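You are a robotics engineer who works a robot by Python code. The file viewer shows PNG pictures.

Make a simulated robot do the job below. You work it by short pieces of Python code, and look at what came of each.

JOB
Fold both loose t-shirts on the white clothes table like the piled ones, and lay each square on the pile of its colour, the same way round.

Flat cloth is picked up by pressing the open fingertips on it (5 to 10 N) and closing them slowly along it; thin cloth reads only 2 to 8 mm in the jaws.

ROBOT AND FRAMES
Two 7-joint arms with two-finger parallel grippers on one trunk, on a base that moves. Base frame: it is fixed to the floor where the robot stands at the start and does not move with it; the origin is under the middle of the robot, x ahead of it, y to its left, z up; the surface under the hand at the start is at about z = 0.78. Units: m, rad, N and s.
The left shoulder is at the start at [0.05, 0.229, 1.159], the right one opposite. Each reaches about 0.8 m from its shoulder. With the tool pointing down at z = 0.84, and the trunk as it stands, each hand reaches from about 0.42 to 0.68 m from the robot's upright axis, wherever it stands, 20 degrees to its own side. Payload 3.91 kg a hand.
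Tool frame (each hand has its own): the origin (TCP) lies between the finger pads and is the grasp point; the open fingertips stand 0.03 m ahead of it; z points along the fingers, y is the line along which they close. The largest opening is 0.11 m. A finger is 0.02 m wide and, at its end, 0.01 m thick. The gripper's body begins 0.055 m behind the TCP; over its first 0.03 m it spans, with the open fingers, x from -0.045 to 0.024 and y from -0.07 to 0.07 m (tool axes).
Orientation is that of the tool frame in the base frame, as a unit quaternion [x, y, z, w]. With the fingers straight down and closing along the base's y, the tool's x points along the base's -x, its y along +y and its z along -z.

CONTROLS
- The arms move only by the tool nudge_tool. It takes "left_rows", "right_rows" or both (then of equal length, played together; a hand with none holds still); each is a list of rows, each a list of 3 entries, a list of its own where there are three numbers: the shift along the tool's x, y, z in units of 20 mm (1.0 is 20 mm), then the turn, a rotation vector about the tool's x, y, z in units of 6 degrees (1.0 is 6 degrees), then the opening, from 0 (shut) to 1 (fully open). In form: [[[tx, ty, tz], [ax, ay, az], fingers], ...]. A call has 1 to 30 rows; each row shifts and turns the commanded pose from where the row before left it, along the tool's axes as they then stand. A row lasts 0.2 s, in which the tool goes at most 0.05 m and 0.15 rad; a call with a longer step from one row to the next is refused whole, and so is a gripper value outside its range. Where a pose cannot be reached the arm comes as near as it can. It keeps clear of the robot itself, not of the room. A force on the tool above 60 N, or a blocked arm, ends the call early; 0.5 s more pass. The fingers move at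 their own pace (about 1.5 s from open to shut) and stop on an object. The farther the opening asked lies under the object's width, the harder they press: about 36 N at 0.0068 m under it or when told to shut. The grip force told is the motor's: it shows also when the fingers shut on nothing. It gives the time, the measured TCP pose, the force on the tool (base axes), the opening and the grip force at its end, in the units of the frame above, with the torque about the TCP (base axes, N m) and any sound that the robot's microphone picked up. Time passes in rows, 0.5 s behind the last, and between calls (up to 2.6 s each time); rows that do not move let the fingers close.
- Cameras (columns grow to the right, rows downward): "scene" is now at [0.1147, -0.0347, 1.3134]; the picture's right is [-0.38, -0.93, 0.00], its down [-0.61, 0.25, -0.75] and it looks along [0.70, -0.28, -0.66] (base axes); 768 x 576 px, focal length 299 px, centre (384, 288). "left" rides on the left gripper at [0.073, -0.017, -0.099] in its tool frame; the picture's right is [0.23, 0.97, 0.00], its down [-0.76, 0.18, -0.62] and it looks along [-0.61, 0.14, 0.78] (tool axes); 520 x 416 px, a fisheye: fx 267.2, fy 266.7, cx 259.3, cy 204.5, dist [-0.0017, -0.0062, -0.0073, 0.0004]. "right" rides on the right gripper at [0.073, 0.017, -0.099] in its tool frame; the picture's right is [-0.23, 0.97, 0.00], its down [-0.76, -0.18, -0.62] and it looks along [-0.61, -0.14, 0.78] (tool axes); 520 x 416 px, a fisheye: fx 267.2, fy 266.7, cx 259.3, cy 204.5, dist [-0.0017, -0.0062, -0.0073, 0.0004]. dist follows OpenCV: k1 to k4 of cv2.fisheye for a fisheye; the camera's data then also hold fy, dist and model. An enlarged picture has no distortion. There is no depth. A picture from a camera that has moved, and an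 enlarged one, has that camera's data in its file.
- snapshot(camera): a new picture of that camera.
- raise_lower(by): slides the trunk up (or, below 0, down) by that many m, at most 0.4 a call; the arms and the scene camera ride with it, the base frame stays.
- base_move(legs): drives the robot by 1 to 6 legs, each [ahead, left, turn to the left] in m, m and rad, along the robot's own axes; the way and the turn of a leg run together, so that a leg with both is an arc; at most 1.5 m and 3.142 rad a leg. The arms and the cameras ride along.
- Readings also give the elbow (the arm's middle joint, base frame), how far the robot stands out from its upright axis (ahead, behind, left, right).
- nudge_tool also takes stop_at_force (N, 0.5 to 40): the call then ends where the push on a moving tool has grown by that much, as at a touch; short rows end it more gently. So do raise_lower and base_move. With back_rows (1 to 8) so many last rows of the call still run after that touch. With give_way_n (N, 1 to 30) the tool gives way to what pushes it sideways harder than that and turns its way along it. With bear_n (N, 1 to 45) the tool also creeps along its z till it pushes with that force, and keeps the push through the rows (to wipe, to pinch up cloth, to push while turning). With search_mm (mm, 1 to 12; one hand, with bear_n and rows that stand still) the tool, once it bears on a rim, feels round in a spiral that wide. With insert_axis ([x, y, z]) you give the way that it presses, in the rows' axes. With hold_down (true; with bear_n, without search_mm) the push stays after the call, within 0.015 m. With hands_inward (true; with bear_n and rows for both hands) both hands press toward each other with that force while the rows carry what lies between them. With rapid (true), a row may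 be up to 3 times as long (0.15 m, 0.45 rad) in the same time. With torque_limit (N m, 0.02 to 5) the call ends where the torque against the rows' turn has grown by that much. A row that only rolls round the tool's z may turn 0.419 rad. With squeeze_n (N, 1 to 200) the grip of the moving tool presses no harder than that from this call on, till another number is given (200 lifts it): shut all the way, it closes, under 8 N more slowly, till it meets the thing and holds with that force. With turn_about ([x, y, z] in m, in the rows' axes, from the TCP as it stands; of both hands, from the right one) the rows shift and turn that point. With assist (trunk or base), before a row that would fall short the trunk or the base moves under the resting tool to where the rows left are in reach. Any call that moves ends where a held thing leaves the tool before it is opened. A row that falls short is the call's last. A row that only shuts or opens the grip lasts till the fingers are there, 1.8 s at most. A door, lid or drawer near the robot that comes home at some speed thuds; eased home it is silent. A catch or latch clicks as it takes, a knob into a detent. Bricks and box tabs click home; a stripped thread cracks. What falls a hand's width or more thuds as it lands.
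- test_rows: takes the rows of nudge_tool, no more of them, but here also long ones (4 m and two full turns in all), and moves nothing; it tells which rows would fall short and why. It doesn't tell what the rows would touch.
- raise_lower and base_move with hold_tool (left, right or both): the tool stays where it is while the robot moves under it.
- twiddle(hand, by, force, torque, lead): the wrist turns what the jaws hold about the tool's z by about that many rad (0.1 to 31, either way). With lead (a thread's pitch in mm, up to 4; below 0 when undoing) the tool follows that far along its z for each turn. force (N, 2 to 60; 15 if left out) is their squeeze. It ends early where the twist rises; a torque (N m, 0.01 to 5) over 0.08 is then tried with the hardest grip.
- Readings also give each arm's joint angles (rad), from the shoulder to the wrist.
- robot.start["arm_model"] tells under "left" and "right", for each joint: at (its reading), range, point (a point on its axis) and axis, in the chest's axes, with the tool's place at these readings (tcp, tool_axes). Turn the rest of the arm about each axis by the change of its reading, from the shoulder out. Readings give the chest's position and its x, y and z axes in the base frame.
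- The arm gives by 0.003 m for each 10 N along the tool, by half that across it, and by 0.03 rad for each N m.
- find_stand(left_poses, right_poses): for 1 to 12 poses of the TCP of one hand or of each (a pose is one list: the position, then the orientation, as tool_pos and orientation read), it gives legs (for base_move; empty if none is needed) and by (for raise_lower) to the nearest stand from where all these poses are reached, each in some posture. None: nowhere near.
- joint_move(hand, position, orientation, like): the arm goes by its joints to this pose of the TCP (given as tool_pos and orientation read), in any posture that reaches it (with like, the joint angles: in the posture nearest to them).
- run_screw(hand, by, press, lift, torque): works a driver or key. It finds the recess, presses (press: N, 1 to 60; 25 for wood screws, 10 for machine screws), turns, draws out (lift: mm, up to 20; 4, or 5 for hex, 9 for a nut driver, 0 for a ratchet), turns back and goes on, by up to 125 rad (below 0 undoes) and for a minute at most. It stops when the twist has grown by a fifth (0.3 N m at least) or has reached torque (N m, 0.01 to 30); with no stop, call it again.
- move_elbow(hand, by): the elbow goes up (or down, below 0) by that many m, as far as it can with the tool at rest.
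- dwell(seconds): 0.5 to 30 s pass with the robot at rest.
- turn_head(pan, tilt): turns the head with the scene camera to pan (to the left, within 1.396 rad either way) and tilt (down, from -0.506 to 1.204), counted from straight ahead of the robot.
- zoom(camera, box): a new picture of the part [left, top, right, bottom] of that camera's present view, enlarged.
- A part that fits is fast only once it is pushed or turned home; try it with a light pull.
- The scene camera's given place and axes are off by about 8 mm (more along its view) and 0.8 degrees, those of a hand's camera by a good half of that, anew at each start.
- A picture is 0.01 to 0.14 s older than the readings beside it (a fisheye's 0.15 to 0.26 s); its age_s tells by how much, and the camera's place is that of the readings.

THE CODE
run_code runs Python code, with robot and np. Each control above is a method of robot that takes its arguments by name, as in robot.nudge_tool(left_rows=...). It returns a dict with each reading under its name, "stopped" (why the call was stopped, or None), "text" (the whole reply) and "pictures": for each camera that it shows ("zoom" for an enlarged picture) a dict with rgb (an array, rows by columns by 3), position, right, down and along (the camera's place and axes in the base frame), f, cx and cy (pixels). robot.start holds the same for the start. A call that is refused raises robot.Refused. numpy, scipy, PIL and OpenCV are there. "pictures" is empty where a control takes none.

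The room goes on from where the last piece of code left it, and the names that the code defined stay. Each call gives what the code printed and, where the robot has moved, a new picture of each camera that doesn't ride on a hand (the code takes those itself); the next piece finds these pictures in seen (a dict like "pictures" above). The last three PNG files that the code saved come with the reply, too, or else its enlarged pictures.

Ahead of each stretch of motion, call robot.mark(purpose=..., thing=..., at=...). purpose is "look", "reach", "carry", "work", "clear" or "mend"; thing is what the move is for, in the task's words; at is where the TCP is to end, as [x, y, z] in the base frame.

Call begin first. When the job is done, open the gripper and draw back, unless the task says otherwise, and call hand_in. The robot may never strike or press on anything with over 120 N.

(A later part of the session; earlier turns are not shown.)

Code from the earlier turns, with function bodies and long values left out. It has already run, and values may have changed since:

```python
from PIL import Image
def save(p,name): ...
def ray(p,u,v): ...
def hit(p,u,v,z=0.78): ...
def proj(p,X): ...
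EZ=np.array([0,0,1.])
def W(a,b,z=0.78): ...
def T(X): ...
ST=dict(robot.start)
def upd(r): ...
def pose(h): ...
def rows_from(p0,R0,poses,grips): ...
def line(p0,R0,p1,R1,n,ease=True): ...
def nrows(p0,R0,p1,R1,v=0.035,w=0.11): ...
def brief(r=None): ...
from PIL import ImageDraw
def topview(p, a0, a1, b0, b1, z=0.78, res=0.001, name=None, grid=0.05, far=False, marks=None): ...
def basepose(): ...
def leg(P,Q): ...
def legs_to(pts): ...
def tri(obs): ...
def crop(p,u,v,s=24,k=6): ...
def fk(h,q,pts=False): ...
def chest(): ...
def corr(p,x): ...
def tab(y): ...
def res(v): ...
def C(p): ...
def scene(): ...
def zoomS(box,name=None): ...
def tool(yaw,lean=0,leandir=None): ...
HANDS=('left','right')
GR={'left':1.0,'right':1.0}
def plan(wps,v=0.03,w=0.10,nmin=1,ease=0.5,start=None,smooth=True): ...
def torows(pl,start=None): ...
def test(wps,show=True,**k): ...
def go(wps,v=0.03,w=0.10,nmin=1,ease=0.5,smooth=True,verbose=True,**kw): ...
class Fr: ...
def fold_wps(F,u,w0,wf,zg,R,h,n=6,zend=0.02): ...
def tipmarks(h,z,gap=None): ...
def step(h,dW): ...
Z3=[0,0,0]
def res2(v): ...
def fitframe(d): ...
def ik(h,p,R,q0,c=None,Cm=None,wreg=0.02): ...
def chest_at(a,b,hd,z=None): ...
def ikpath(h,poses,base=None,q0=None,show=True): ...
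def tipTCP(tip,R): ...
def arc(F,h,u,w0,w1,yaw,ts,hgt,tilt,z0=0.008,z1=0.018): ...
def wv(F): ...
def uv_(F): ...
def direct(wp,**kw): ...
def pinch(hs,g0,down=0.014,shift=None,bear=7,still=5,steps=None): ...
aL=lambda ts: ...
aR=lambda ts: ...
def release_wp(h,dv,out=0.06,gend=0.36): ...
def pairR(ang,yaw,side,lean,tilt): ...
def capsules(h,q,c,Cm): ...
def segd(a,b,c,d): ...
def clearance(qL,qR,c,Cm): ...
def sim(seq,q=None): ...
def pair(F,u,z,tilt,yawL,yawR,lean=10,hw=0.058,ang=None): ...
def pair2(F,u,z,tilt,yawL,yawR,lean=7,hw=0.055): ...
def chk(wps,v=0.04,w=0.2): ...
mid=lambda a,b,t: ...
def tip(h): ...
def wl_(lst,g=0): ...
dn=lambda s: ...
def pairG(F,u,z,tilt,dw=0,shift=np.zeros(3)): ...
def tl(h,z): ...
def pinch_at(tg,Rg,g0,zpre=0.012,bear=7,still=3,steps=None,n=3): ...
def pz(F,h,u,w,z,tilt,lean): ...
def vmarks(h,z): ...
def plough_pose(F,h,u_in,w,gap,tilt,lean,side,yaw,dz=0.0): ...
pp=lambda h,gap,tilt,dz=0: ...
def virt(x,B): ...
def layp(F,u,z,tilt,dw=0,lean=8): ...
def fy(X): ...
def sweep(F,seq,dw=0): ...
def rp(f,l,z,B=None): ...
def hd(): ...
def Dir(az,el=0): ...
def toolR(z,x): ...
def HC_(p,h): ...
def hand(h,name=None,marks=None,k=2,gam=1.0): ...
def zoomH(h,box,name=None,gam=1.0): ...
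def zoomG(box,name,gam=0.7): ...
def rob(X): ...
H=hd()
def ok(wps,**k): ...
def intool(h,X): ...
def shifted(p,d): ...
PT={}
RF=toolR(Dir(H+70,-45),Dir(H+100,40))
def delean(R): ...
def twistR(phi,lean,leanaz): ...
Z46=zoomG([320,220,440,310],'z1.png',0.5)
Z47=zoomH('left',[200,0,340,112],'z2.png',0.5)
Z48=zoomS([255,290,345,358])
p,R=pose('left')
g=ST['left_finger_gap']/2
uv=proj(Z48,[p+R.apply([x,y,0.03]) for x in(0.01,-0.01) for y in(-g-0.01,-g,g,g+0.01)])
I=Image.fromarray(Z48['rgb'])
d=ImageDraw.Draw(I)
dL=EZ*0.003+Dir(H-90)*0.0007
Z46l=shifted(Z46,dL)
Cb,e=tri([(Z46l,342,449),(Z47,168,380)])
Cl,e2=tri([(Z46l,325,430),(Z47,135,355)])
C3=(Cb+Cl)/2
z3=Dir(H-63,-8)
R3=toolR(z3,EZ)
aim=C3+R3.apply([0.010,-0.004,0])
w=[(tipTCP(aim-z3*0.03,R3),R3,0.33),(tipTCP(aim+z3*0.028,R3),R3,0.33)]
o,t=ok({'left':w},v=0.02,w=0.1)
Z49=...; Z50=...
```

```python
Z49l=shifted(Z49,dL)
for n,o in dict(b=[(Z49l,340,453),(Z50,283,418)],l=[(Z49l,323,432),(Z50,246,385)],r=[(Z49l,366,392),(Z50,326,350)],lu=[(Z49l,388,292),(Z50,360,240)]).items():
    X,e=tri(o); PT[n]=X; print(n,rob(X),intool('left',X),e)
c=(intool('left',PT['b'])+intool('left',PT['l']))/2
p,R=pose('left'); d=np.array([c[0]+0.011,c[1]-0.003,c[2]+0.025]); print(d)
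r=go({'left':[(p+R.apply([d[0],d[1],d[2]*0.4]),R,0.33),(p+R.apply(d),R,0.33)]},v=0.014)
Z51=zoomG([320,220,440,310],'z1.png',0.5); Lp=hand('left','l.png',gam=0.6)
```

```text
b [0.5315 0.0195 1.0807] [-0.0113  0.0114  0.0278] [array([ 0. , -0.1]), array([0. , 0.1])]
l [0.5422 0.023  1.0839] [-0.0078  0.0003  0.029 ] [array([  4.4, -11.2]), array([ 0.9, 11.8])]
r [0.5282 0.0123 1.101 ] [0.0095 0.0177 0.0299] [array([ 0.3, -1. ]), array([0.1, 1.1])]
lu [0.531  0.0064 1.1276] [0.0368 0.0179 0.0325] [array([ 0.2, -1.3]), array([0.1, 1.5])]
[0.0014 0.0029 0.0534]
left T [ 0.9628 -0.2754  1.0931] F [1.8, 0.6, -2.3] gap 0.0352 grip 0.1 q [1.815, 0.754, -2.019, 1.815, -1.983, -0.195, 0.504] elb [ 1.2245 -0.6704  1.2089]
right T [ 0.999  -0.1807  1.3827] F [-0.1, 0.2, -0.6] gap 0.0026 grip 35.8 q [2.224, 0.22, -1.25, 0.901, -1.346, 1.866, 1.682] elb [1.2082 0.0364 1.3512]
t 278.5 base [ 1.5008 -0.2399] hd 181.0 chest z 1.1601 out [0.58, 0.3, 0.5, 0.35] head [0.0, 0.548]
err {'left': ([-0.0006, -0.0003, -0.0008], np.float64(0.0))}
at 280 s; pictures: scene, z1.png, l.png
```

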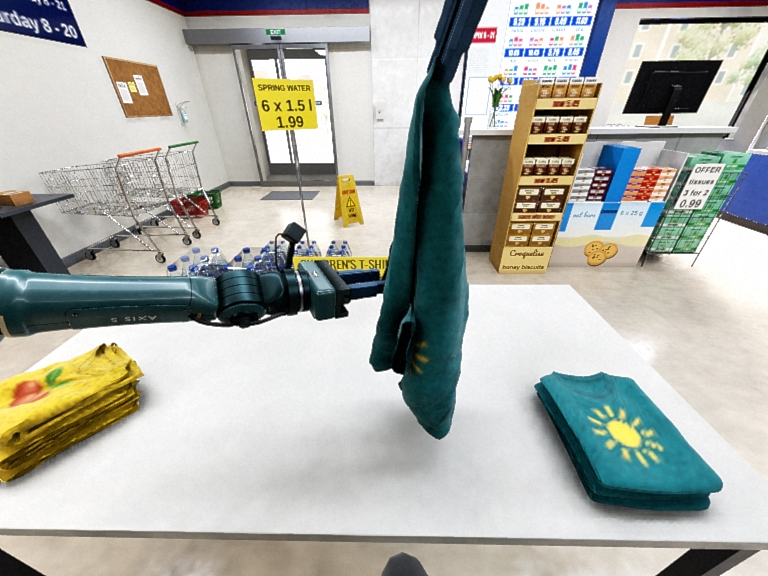

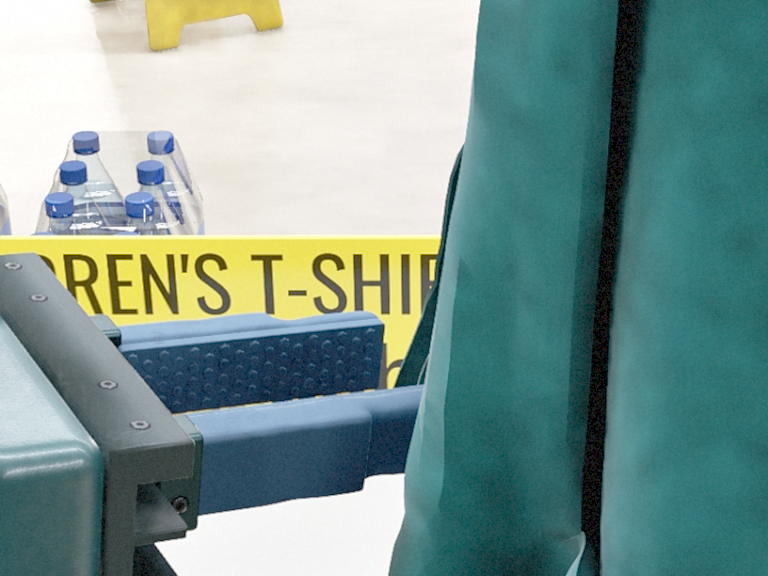

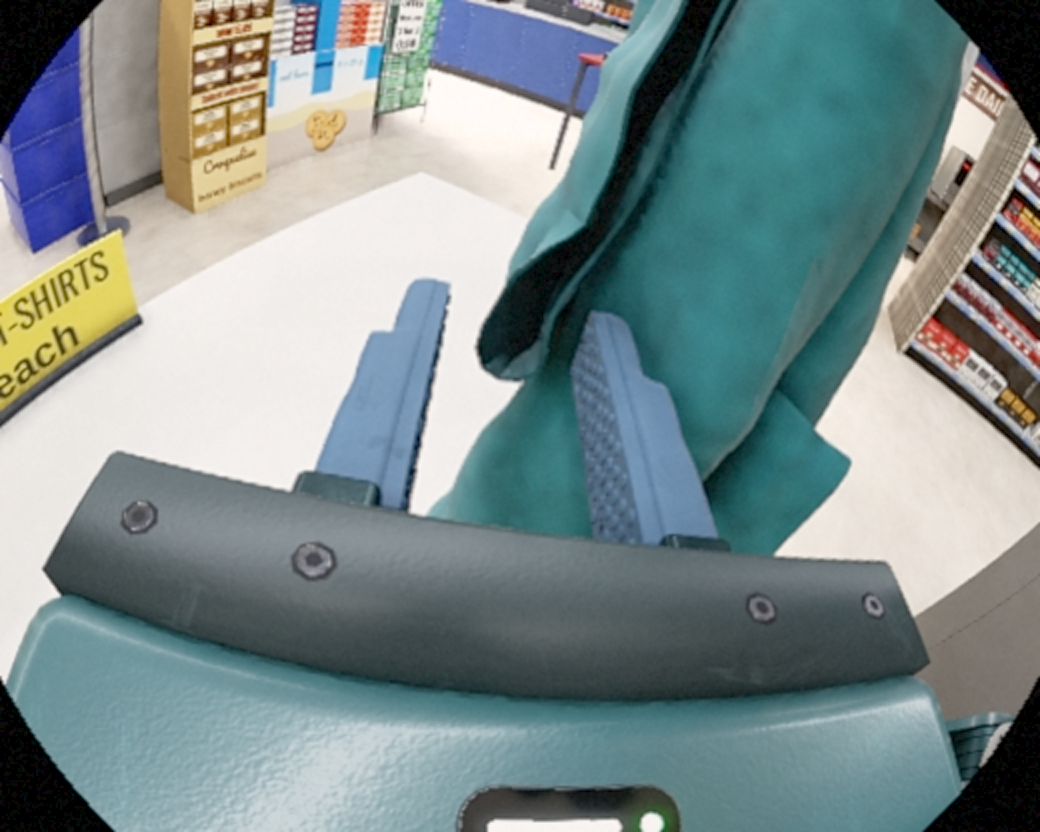

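```python
Z51=zoomG([350,240,430,300],'z1.png',0.5); Z52=zoomH('left',[200,90,330,220],'z2.png',0.5)
```

```text
at 280 s; pictures: z1.png, z2.png
```

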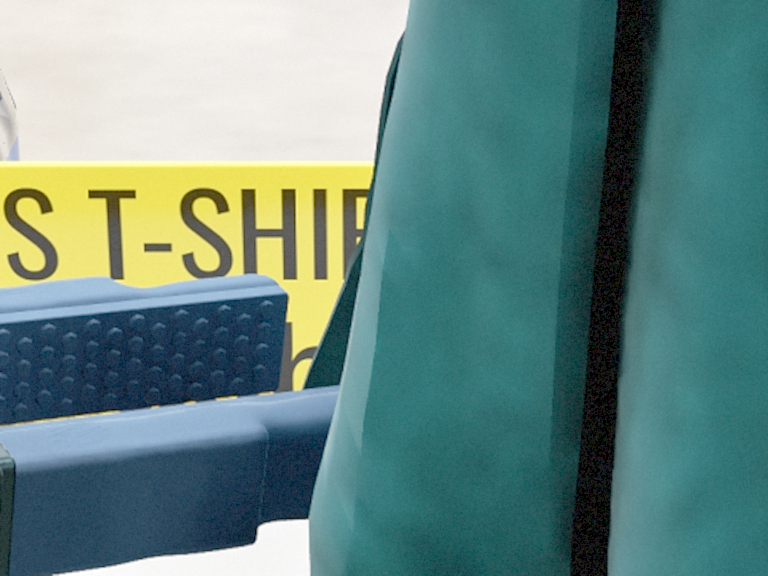

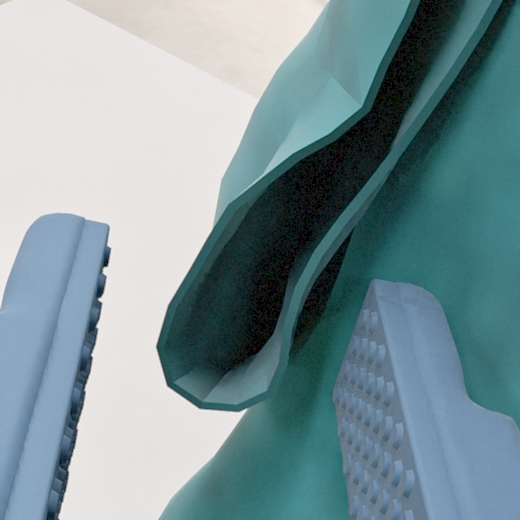

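```python
p,R=pose('left')
r=go({'left':[(p+R.apply([0,-0.014,0.002]),R,0.33)]},v=0.005,verbose=False)
r=upd(robot.dwell(seconds=0.8))
Z51=zoomG([350,240,430,300],'z1.png',0.5); Z52=zoomH('left',[200,90,330,220],'z2.png',0.5)
```

```text
at 283 s; pictures: scene, z1.png, z2.png
```

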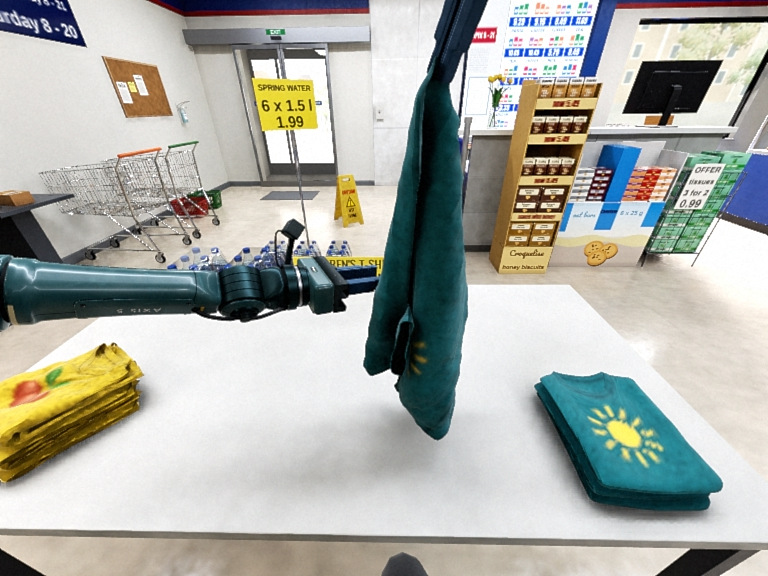

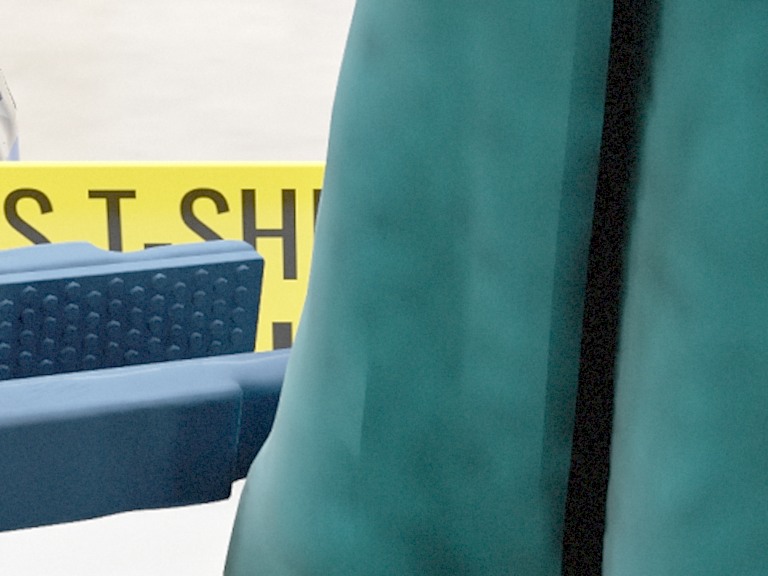

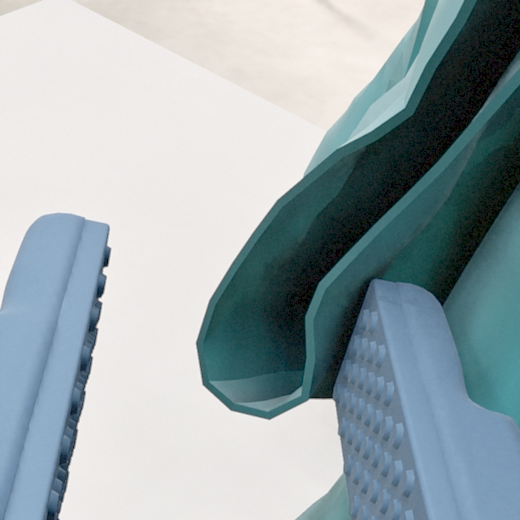

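```python
p,R=pose('left')
r=go({'left':[(p+R.apply([0,0.007,0.004]),R,0.33),(p+R.apply([0,0.010,0.014]),R,0.33)]},v=0.005,verbose=False)
Z51=zoomG([350,240,430,300],'z1.png',0.5); Z52=zoomH('left',[200,90,330,220],'z2.png',0.5)
```

```text
at 284 s; pictures: scene, z1.png, z2.png
```

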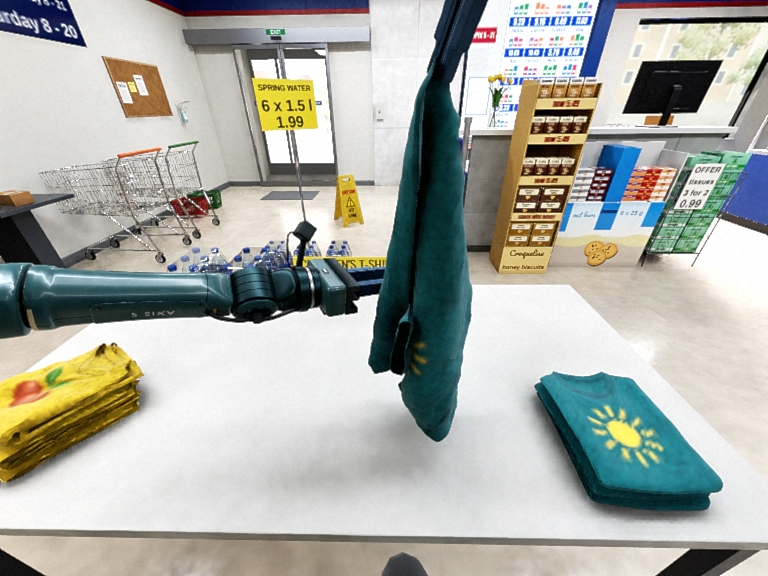

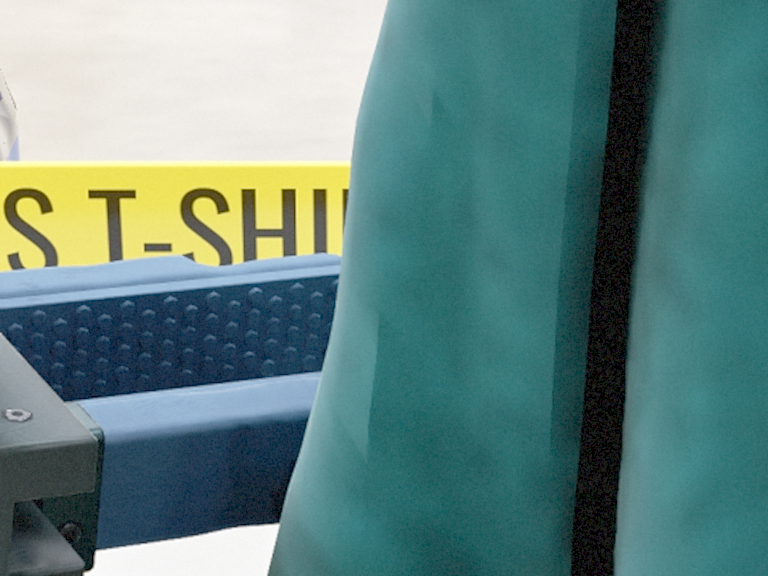

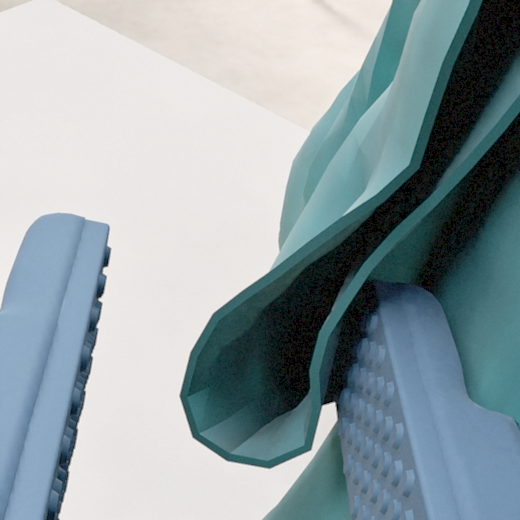

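```python
import inspect
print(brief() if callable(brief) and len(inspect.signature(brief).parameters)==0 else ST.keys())
```

```text
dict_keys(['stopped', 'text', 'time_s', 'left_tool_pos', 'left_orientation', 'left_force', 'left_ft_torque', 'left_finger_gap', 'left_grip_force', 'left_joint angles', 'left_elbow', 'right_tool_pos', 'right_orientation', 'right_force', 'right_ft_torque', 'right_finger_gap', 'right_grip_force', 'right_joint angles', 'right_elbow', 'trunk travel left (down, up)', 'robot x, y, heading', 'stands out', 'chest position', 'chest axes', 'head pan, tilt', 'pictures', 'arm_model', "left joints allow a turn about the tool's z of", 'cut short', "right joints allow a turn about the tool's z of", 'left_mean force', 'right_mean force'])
at 284 s; pictures: none, as the robot has not moved
```

```python
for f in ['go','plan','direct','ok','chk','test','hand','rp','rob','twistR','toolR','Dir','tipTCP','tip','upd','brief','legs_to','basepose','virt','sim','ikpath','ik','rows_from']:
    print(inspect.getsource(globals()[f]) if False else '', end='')
print(brief(ST))
p=hand('left','hl.png')
s=zoomG([234,100,534,400],'zs.png')
```

```text
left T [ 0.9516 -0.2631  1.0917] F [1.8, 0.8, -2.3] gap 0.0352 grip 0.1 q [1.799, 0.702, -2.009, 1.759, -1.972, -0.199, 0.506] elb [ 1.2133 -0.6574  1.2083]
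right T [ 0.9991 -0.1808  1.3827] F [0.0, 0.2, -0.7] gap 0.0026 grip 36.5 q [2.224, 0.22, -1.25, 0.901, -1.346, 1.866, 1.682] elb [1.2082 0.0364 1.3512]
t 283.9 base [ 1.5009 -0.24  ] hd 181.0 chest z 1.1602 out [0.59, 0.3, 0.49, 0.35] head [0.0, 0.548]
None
at 284 s; pictures: hl.png, zs.png
```

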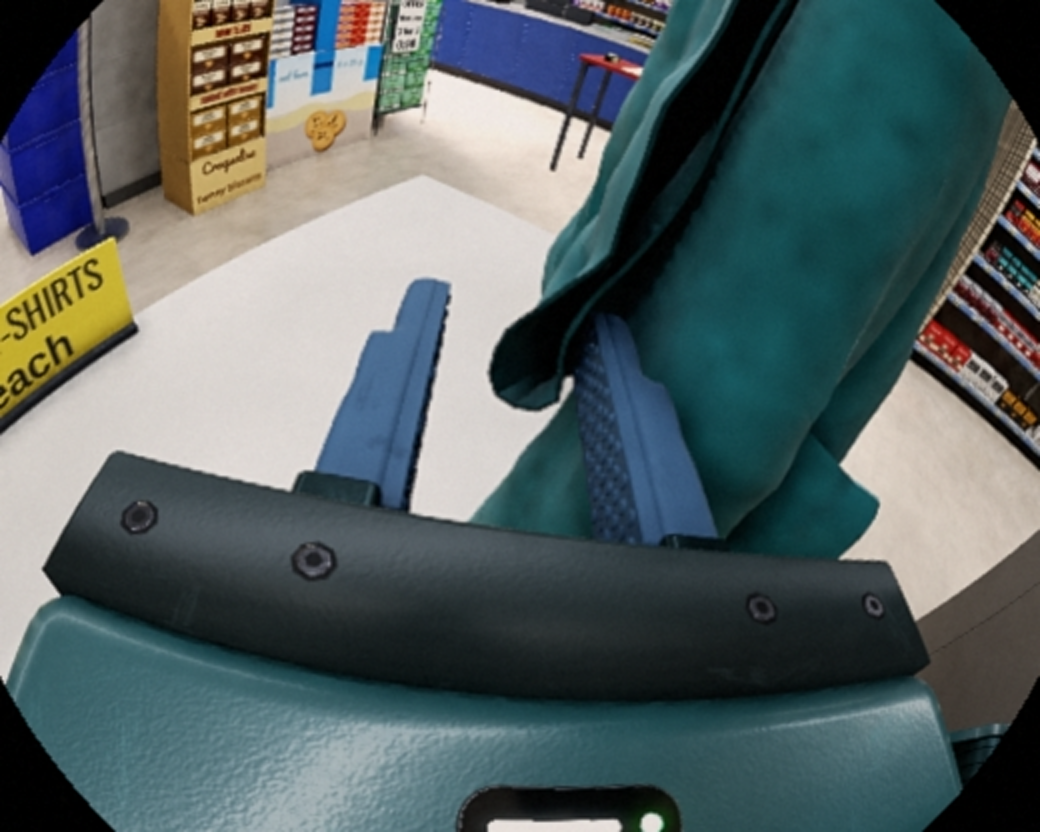

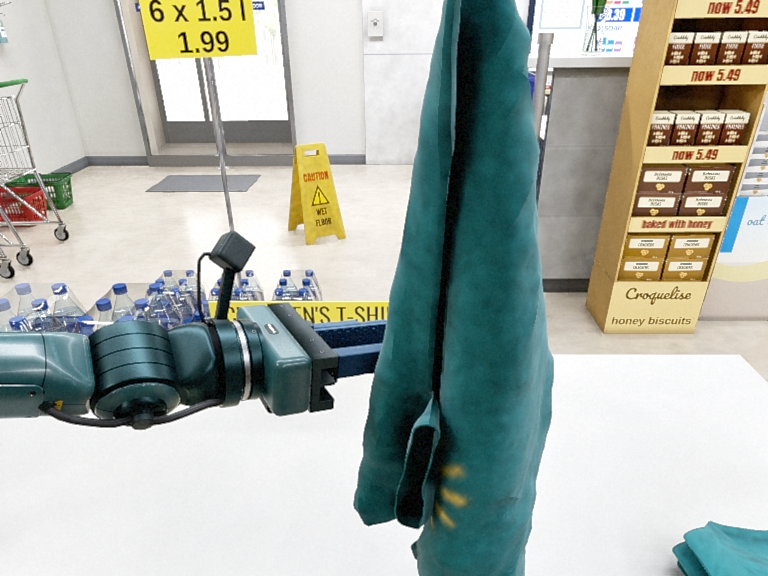

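```python
robot.mark(purpose='reach',thing='second hem corner of the teal t-shirt',at=[float(x) for x in pose('left')[0]])
r=robot.nudge_tool(left_rows=[[[0,0,0.15],Z3,0.2],[Z3,Z3,0],[Z3,Z3,0]]); upd(r); GR['left']=0
brief(r)
p=hand('left','hl.png')
s=zoomG([234,100,534,400],'zs.png')
```

```text
left T [ 0.9504 -0.2612  1.0908] F [2.3, 0.8, -1.8] gap 0.0026 grip 36.1 q [1.791, 0.696, -2.002, 1.754, -1.969, -0.195, 0.501] elb [ 1.2123 -0.6555  1.2072]
right T [ 0.9991 -0.1808  1.3827] F [-0.1, 0.2, -0.6] gap 0.0026 grip 35.5 q [2.224, 0.22, -1.25, 0.901, -1.346, 1.866, 1.682] elb [1.2082 0.0364 1.3512]
t 285.3 base [ 1.5008 -0.2399] hd 181.0 chest z 1.1601 out [0.58, 0.3, 0.49, 0.35] head [0.0, 0.548]
at 287 s; pictures: scene, hl.png, zs.png
```

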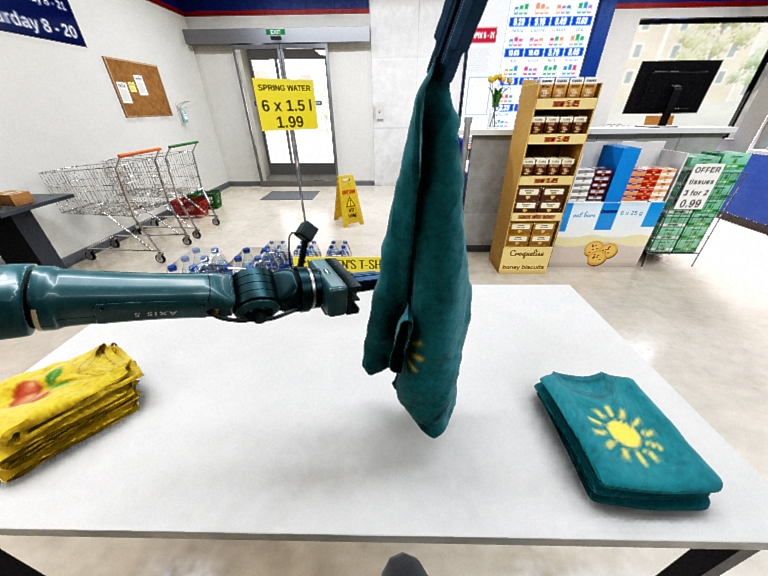

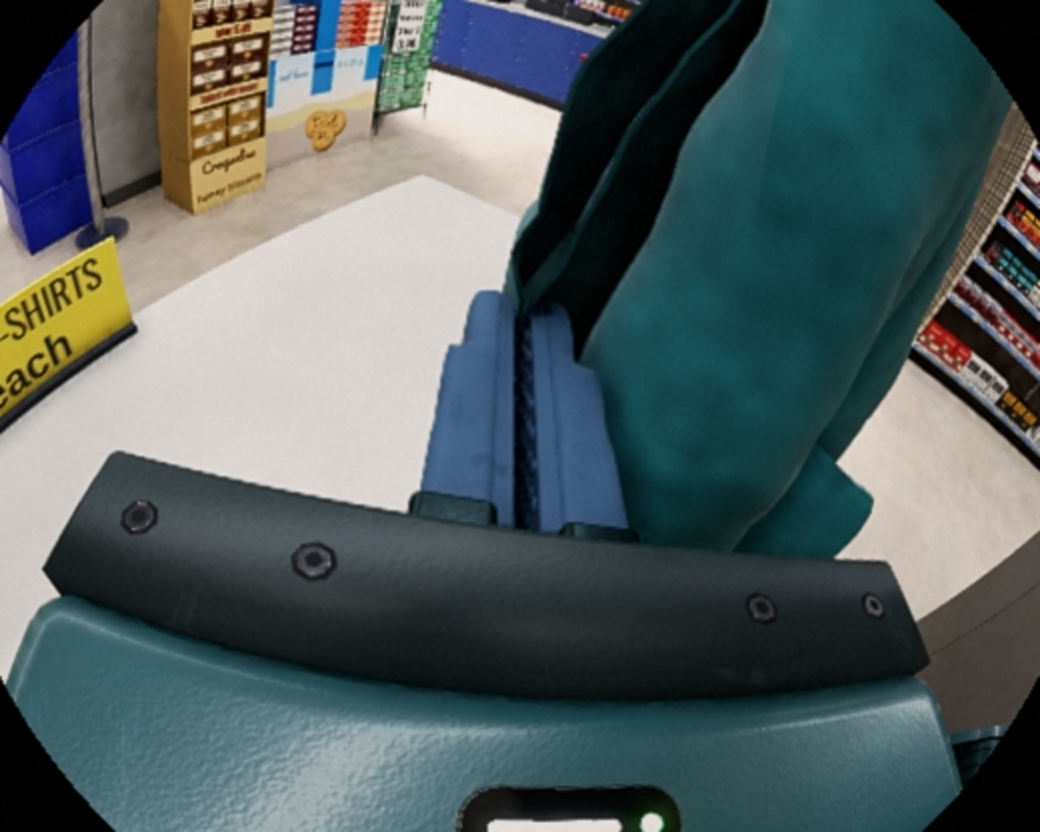

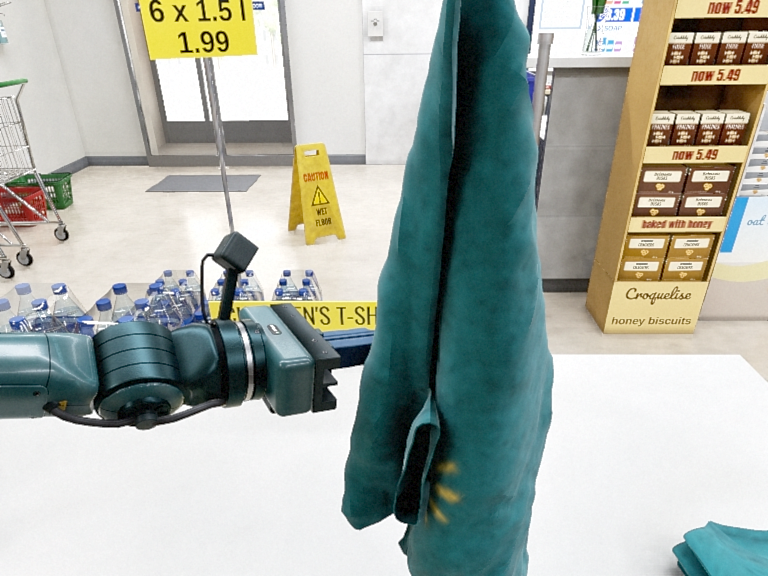

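```python
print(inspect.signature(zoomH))
r=robot.zoom(camera='left',box=[215,120,315,200])
from PIL import Image
im=r['pictures']['zoom']['rgb'].astype(float)/255
Image.fromarray((np.clip(im,0,1)**0.5*255).astype(np.uint8)).save('zl.png')
p=hand('right','hr.png',gam=0.6)
```

```text
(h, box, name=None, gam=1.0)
at 287 s; pictures: zl.png, hr.png
```

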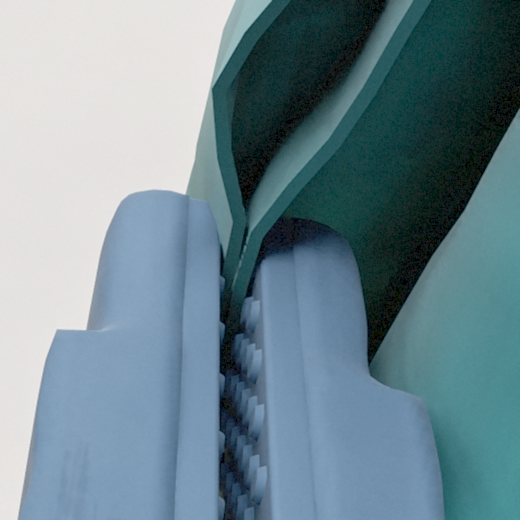

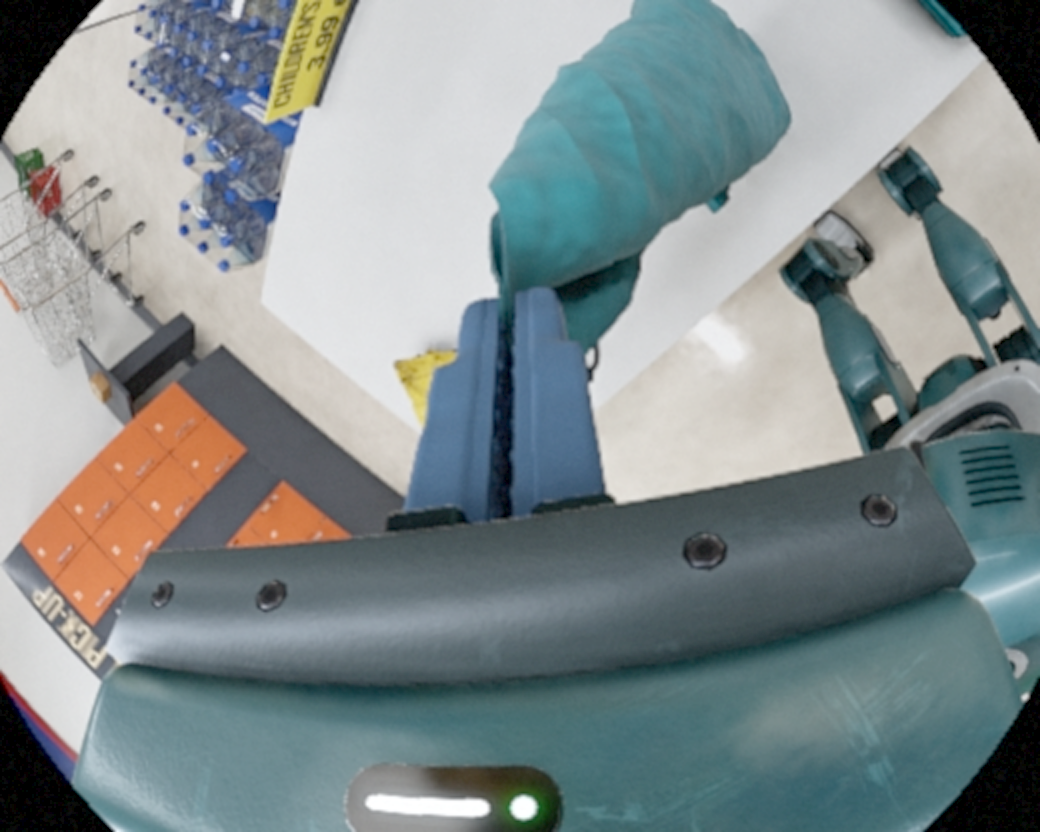

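```python
from scipy.spatial.transform import Rotation as Rot, Slerp
print('H',H,hd())
def azel(v):
    v=np.array(v); return (round((np.degrees(np.arctan2(v[1],v[0]))+20.4-H+180)%360-180,1), round(np.degrees(np.arcsin(v[2]/np.linalg.norm(v))),1))
for h in HANDS:
    p_,R_=pose(h); M=R_.as_matrix(); print(h,'tip',np.round(rob(tip(h)),3),'x',azel(M[:,0]),'y',azel(M[:,1]),'z',azel(M[:,2]))
for a in [(140,25,40),(100,30,50),(70,35,55),(30,40,65),(0,45,70)]:
    M=twistR(*a).as_matrix(); print(a,'x',azel(M[:,0]),'y',azel(M[:,1]),'z',azel(M[:,2]))
M=RF.as_matrix(); print('RF','x',azel(M[:,0]),'y',azel(M[:,1]),'z',azel(M[:,2]))
print(tipTCP(rp(0.5,0,1.3),RF), rp(0.5,0,1.3))
import dis
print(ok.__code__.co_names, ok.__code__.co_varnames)
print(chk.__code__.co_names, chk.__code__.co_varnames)
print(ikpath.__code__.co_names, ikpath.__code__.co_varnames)
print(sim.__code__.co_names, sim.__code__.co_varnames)
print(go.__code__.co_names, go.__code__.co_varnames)
```

```text
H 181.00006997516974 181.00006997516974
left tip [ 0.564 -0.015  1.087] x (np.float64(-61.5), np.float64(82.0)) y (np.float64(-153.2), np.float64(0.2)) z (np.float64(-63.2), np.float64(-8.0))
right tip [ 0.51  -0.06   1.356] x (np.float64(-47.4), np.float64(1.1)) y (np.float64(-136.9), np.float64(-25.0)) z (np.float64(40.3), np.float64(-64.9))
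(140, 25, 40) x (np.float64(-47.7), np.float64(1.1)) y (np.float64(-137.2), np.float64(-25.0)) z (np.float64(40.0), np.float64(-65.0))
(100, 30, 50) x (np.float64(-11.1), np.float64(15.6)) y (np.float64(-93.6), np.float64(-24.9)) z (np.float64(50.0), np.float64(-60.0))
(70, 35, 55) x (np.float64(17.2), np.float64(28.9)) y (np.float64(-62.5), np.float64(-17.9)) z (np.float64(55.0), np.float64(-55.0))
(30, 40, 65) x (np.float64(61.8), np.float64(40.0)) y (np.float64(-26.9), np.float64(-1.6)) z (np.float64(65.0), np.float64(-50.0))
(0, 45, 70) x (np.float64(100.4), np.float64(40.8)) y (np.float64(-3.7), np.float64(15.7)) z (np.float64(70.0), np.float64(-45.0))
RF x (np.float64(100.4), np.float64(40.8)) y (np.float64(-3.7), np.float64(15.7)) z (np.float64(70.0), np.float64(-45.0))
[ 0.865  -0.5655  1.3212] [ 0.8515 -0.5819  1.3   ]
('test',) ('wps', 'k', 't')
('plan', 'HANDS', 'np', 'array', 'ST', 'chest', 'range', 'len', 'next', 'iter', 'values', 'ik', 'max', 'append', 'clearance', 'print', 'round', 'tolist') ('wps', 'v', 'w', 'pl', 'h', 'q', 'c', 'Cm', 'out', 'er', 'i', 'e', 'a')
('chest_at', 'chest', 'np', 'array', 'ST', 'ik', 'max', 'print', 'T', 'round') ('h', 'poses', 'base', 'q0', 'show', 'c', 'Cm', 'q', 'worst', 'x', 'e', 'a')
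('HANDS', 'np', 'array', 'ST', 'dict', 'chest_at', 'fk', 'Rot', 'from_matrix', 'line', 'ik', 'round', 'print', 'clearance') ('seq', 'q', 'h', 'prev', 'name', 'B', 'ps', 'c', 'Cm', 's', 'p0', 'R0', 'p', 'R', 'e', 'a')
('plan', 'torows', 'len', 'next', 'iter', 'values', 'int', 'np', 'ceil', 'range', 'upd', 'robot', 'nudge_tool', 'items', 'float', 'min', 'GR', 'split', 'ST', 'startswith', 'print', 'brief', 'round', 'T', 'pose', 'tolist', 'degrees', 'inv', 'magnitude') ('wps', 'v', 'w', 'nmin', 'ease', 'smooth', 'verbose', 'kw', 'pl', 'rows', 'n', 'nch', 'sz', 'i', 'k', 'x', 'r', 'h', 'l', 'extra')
at 287 s; pictures: none, as the robot has not moved
```

```python
def LR(az,el,xaz=None):
    z=Dir(H+az,el); x=Dir(H+(az if xaz is None else xaz),el+90 if xaz is None else 40)
    return toolR(z,x)
LF=toolR(Dir(H-70,-45),Dir(H-100,40))
def wp(tp,R,g=0): return (tipTCP(rp(*tp),R),R,g)
wps={'left':[wp((0.56,0.05,1.12),LR(-63,-17)),wp((0.535,0.115,1.19),LR(-66,-30)),wp((0.50,0.142,1.29),LF)],
     'right':[wp((0.51,-0.07,1.35),twistR(100,30,50)),wp((0.505,-0.10,1.33),twistR(50,38,60)),wp((0.50,-0.138,1.30),RF)]}
print(chk(wps))
print(ok(wps))
```

```text
clearance [0.21 0.21 0.22 0.22 0.23 0.24 0.23 0.23 0.22 0.23 0.23 0.24] ikerr 0.0339 {'left': [2.58, 0.55, -2.54, 1.24, -2.83, -1.27, 1.57], 'right': [1.79, 0.65, -0.86, 1.36, -1.24, 1.69, -0.68]}
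None
(False, 'left hand would fall short: row 6, 7, 8, 9, 10 (row 6: joint 3, 5 at its end (1 is at the shoulder); short by 0.028 m and 0.07 rad; another posture of the arm reaches the last pose; with assist the robot looks for a place from which the rows are in reach)')
at 287 s; pictures: scene
```

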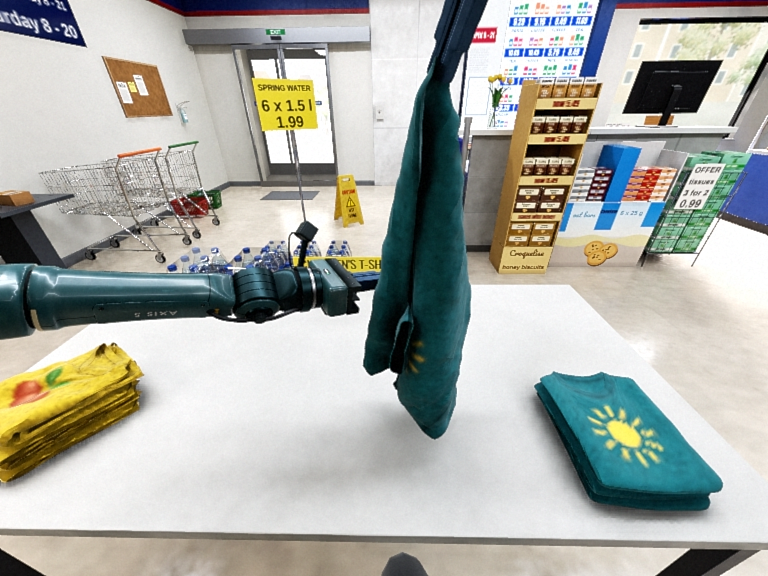

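```python
am=robot.start['arm_model']
for h in HANDS:
    print(h,[ (np.round(j['at'],2),np.round(j['range'],2).tolist()) for j in am[h]['joints']] if 'joints' in am[h] else am[h].keys())
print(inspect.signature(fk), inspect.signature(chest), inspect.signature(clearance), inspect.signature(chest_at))
c,Cm=chest()
qL=np.array(ST['left_joint angles']); print(qL)
tgt=wps['left'][-1]
for q0 in [qL,[1.79,0.65,-0.86,1.36,-1.24,1.69,-0.68],[1.35,0.65,-2.28,1.36,1.24,1.69,0.68],[1.35,0.65,-2.28,1.36,-1.9,1.69,0.68],[1.35,0.65,-2.28,1.36,-1.9,-1.69,0.68],[1.35,0.65,-2.28,1.36,0.5,1.5,-1.5]]:
    print(ik('left',tgt[0],tgt[1],np.array(q0,float)))
```

```text
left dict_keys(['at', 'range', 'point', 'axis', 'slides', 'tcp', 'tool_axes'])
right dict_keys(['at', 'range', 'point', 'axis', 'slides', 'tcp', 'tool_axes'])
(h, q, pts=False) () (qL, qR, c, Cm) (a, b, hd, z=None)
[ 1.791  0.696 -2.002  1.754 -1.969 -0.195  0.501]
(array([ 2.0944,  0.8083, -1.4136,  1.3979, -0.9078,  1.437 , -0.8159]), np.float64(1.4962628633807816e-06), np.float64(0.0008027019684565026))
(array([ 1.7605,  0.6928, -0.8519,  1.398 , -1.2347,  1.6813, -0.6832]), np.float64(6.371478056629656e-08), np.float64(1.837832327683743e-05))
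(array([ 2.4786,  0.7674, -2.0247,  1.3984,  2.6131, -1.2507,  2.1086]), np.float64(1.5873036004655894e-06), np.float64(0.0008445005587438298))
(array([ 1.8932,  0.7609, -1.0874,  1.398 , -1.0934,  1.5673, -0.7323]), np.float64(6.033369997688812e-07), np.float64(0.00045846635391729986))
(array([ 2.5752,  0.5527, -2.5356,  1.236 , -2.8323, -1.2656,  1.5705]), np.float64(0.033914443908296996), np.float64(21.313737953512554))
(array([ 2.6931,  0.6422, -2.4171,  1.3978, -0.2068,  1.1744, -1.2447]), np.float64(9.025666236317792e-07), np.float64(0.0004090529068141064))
at 287 s; pictures: none, as the robot has not moved
```

```python
print(np.round(am['left']['range'],2).tolist())
def fkw(h,q):
    c,Cm=chest(); o=fk(h,np.array(q)); return c+Cm@o[0], Rot.from_matrix(Cm@o[1])
p_,R_=fkw('left',qL); print(p_,pose('left')[0],np.degrees((R_.inv()*pose('left')[1]).magnitude()))
qT=ik('left',tgt[0],tgt[1],np.array([1.9,0.75,-1.1,1.4,-1.1,1.57,-0.73]))[0]
for s in np.linspace(0,1,9):
    q=qL+(qT-qL)*s
    p_,R_=fkw('left',q); M=R_.as_matrix()
    print(round(s,2),np.round(rob(p_+0.03*M[:,2]),3),'x',np.array(azel(M[:,0])),'z',np.array(azel(M[:,2])))
```

```text
[[-1.15, 2.97], [-0.4, 2.57], [-2.57, 2.57], [0.03, 2.51], [-2.86, 2.86], [-2.01, 2.01], [-3.0, 3.0]]
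[ 0.7998 -0.576   1.09  ] [ 0.7997 -0.5761  1.0908] 0.0830003829864753
0.0 [ 0.564 -0.015  1.086] x [-61.2  81.9] z [-63.2  -8.1]
0.12 [0.602 0.005 1.114] x [-80.5  76.8] z [-54.7 -11.9]
0.25 [0.626 0.027 1.141] x [-81.6  70.6] z [-48.3 -16.4]
0.38 [0.636 0.05  1.166] x [-79.1  64.4] z [-44.4 -21.5]
0.5 [0.631 0.071 1.191] x [-77.5  58.3] z [-43.3 -27.1]
0.62 [0.614 0.089 1.214] x [-78.4  52.6] z [-45.5 -32.7]
0.75 [0.585 0.105 1.239] x [-82.4  47.7] z [-50.9 -37.8]
0.88 [0.546 0.122 1.264] x [-89.7  43.8] z [-59.3 -41.9]
1.0 [0.5   0.142 1.29 ] x [-100.4   40.8] z [-70. -45.]
at 287 s; pictures: none, as the robot has not moved
```

```python
def mk(pull=0.0):
    L=[];Rr=[]
    ss=[0.125,0.25,0.375,0.5,0.625,0.75,0.875,1.0]
    for s in ss:
        q=qL+(qT-qL)*s
        p_,R_=fkw('left',q)
        p_=p_-pull*np.sin(np.pi*s)*Dir(H)
        if s==1.0: p_,R_=tgt[0],tgt[1]
        L.append((p_,R_,0))
        tw=twistR(140*(1-s),25+20*s,40+30*s)
        tp=np.array([0.51,-0.06,1.355])*(1-s)+np.array([0.50,-0.138,1.30])*s
        tp[1]=-0.06-0.078*s**1.5; tp[2]=1.355-0.055*s**1.5
        Rr.append(wp(tp,tw))
    return {'left':L,'right':Rr}
for pull in [0,0.03,0.06]:
    w_=mk(pull)
    d=[np.linalg.norm((a[0]+0.03*a[1].as_matrix()[:,2])-(b[0]+0.03*b[1].as_matrix()[:,2])) for a,b in zip(w_['left'],w_['right'])]
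    print(pull,np.round(d,3)); chk(w_); print(ok(w_))
```

```text
0 [0.265 0.258 0.253 0.249 0.245 0.245 0.254 0.28 ]
clearance [0.2  0.19 0.18 0.18 0.18 0.19 0.2  0.22 0.23 0.24 0.25 0.26] ikerr 0.0 {'left': [2.19, 0.81, -1.56, 1.4, -0.82, 1.39, -0.86], 'right': [1.79, 0.65, -0.86, 1.36, -1.24, 1.69, -0.68]}
(True, 'every row is in reach')
0.03 [0.262 0.249 0.24  0.235 0.234 0.238 0.252 0.28 ]
clearance [0.2  0.19 0.18 0.17 0.17 0.18 0.2  0.22 0.22 0.24 0.25 0.26] ikerr 0.0 {'left': [2.16, 0.81, -1.51, 1.4, -0.85, 1.4, -0.84], 'right': [1.79, 0.65, -0.86, 1.36, -1.24, 1.69, -0.68]}
(True, 'every row is in reach')
0.06 [0.258 0.241 0.23  0.225 0.226 0.234 0.251 0.28 ]
clearance [0.2  0.19 0.18 0.17 0.17 0.18 0.2  0.21 0.22 0.23 0.25 0.26] ikerr 0.0 {'left': [2.11, 0.81, -1.43, 1.4, -0.9, 1.43, -0.82], 'right': [1.79, 0.65, -0.86, 1.36, -1.24, 1.69, -0.68]}
(True, 'every row is in reach')
at 287 s; pictures: scene
```

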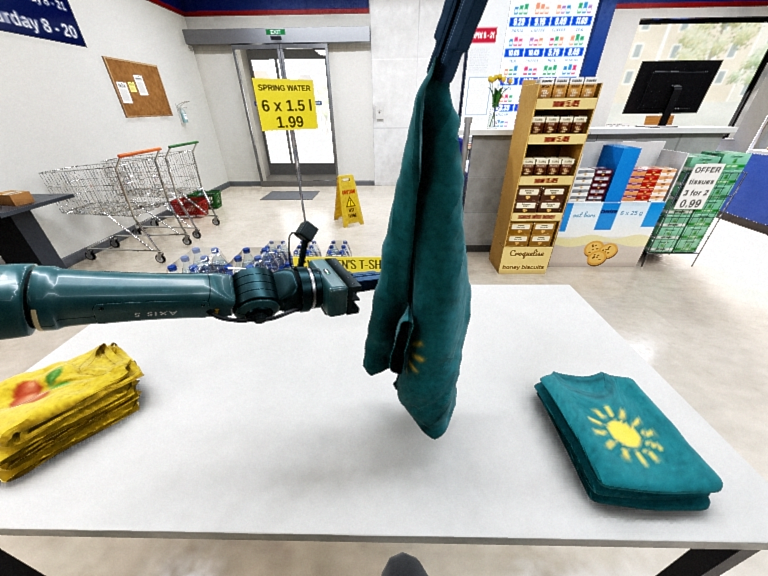

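```python
w_=mk(0.015)
robot.mark(purpose='work',thing='spread the teal t-shirt by its hem corners',at=[float(x) for x in w_['left'][-1][0]])
go(w_,v=0.03,w=0.11)
print(np.round(rob(tip('left')),3),np.round(rob(tip('right')),3))
p=hand('left','hl.png',gam=0.7); p=hand('right','hr.png',gam=0.7)
```

```text
left T [ 1.0105 -0.4094  1.3114] F [1.3, 0.8, -1.4] gap 0.0026 grip 36.1 q [2.218, 0.815, -1.613, 1.403, -0.794, 1.363, -0.874] elb [ 1.2758 -0.6821  1.2981]
right T [ 1.0057 -0.0902  1.3216] F [-0.1, 0.2, -0.3] gap 0.0026 grip 35.7 q [1.789, 0.656, -0.864, 1.368, -1.241, 1.686, -0.672] elb [1.2004 0.1636 1.2302]
t 292.4 base [ 1.5009 -0.24  ] hd 181.0 chest z 1.1619 out [0.54, 0.3, 0.5, 0.48] head [0.0, 0.548]
err {'left': ([-0.0005, 0.001, 0.0002], np.float64(0.1)), 'right': ([0.0003, 0.0004, 0.0004], np.float64(0.3))}
[0.501 0.141 1.29 ] [ 0.5   -0.139  1.3  ]
at 294 s; pictures: scene, hl.png, hr.png
```

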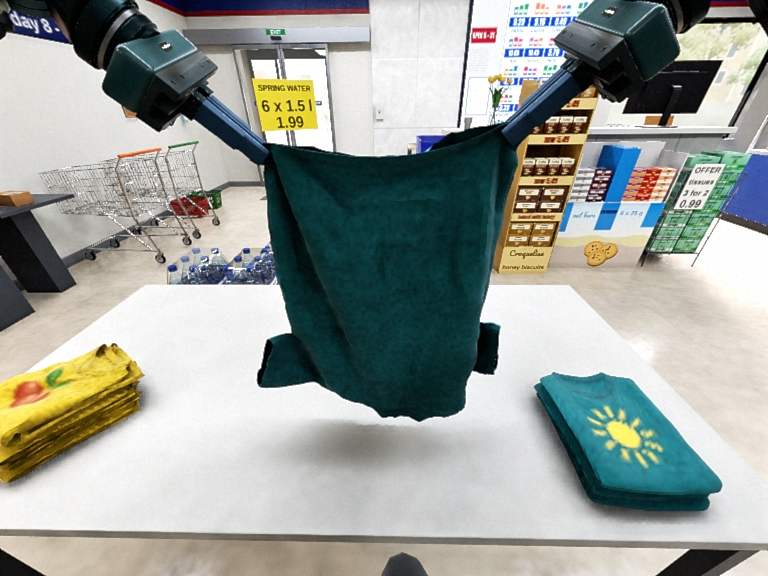

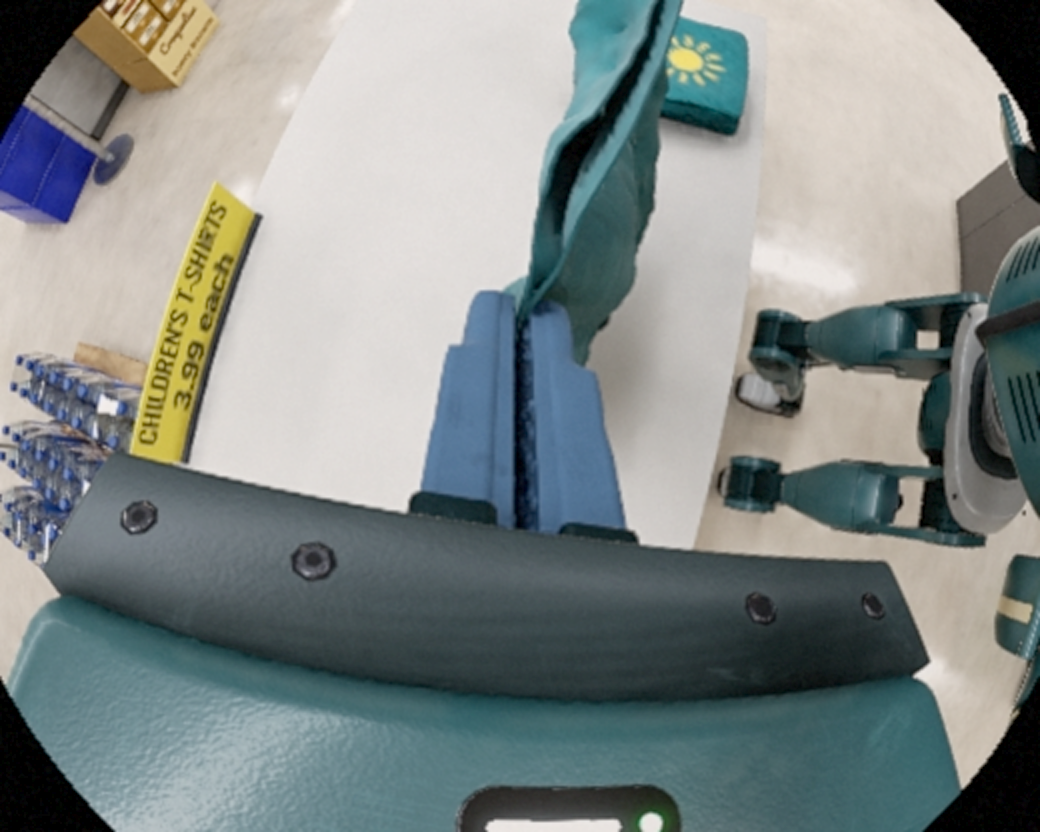

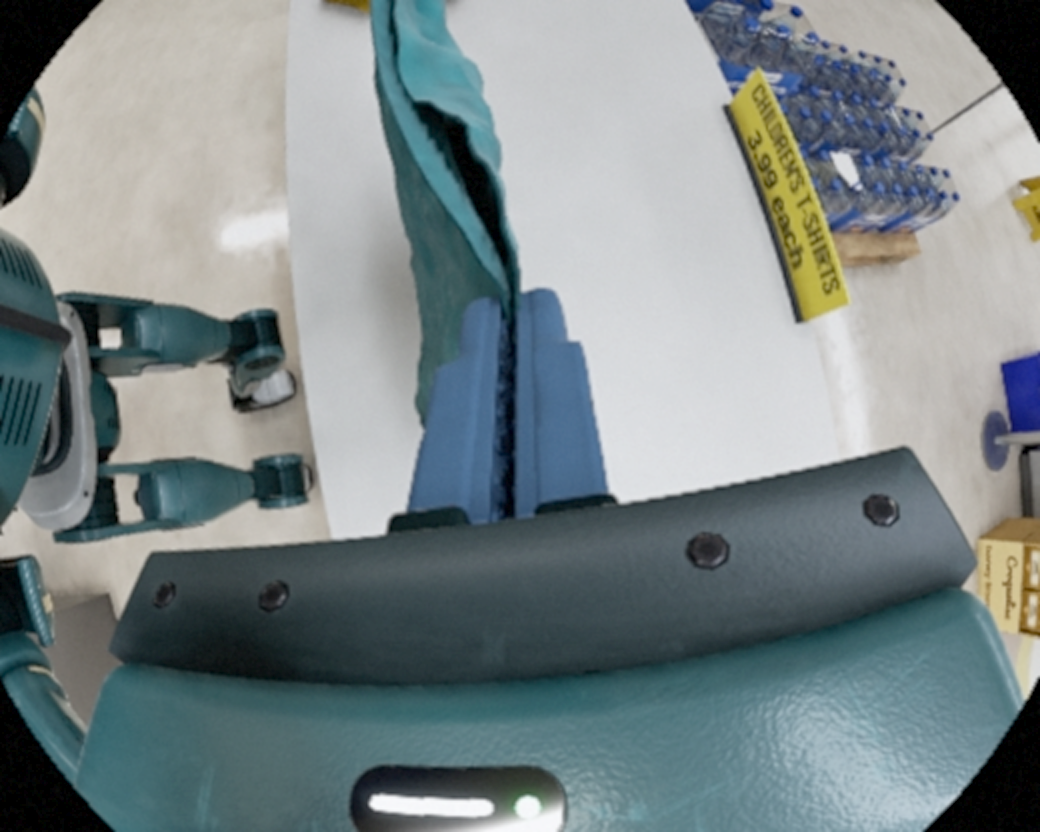

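```python
s=zoomG([200,100,560,440],'zs.png',0.55)
s2=zoomG([240,100,540,200],'zs2.png',0.55)
```

```text
at 294 s; pictures: zs.png, zs2.png
```

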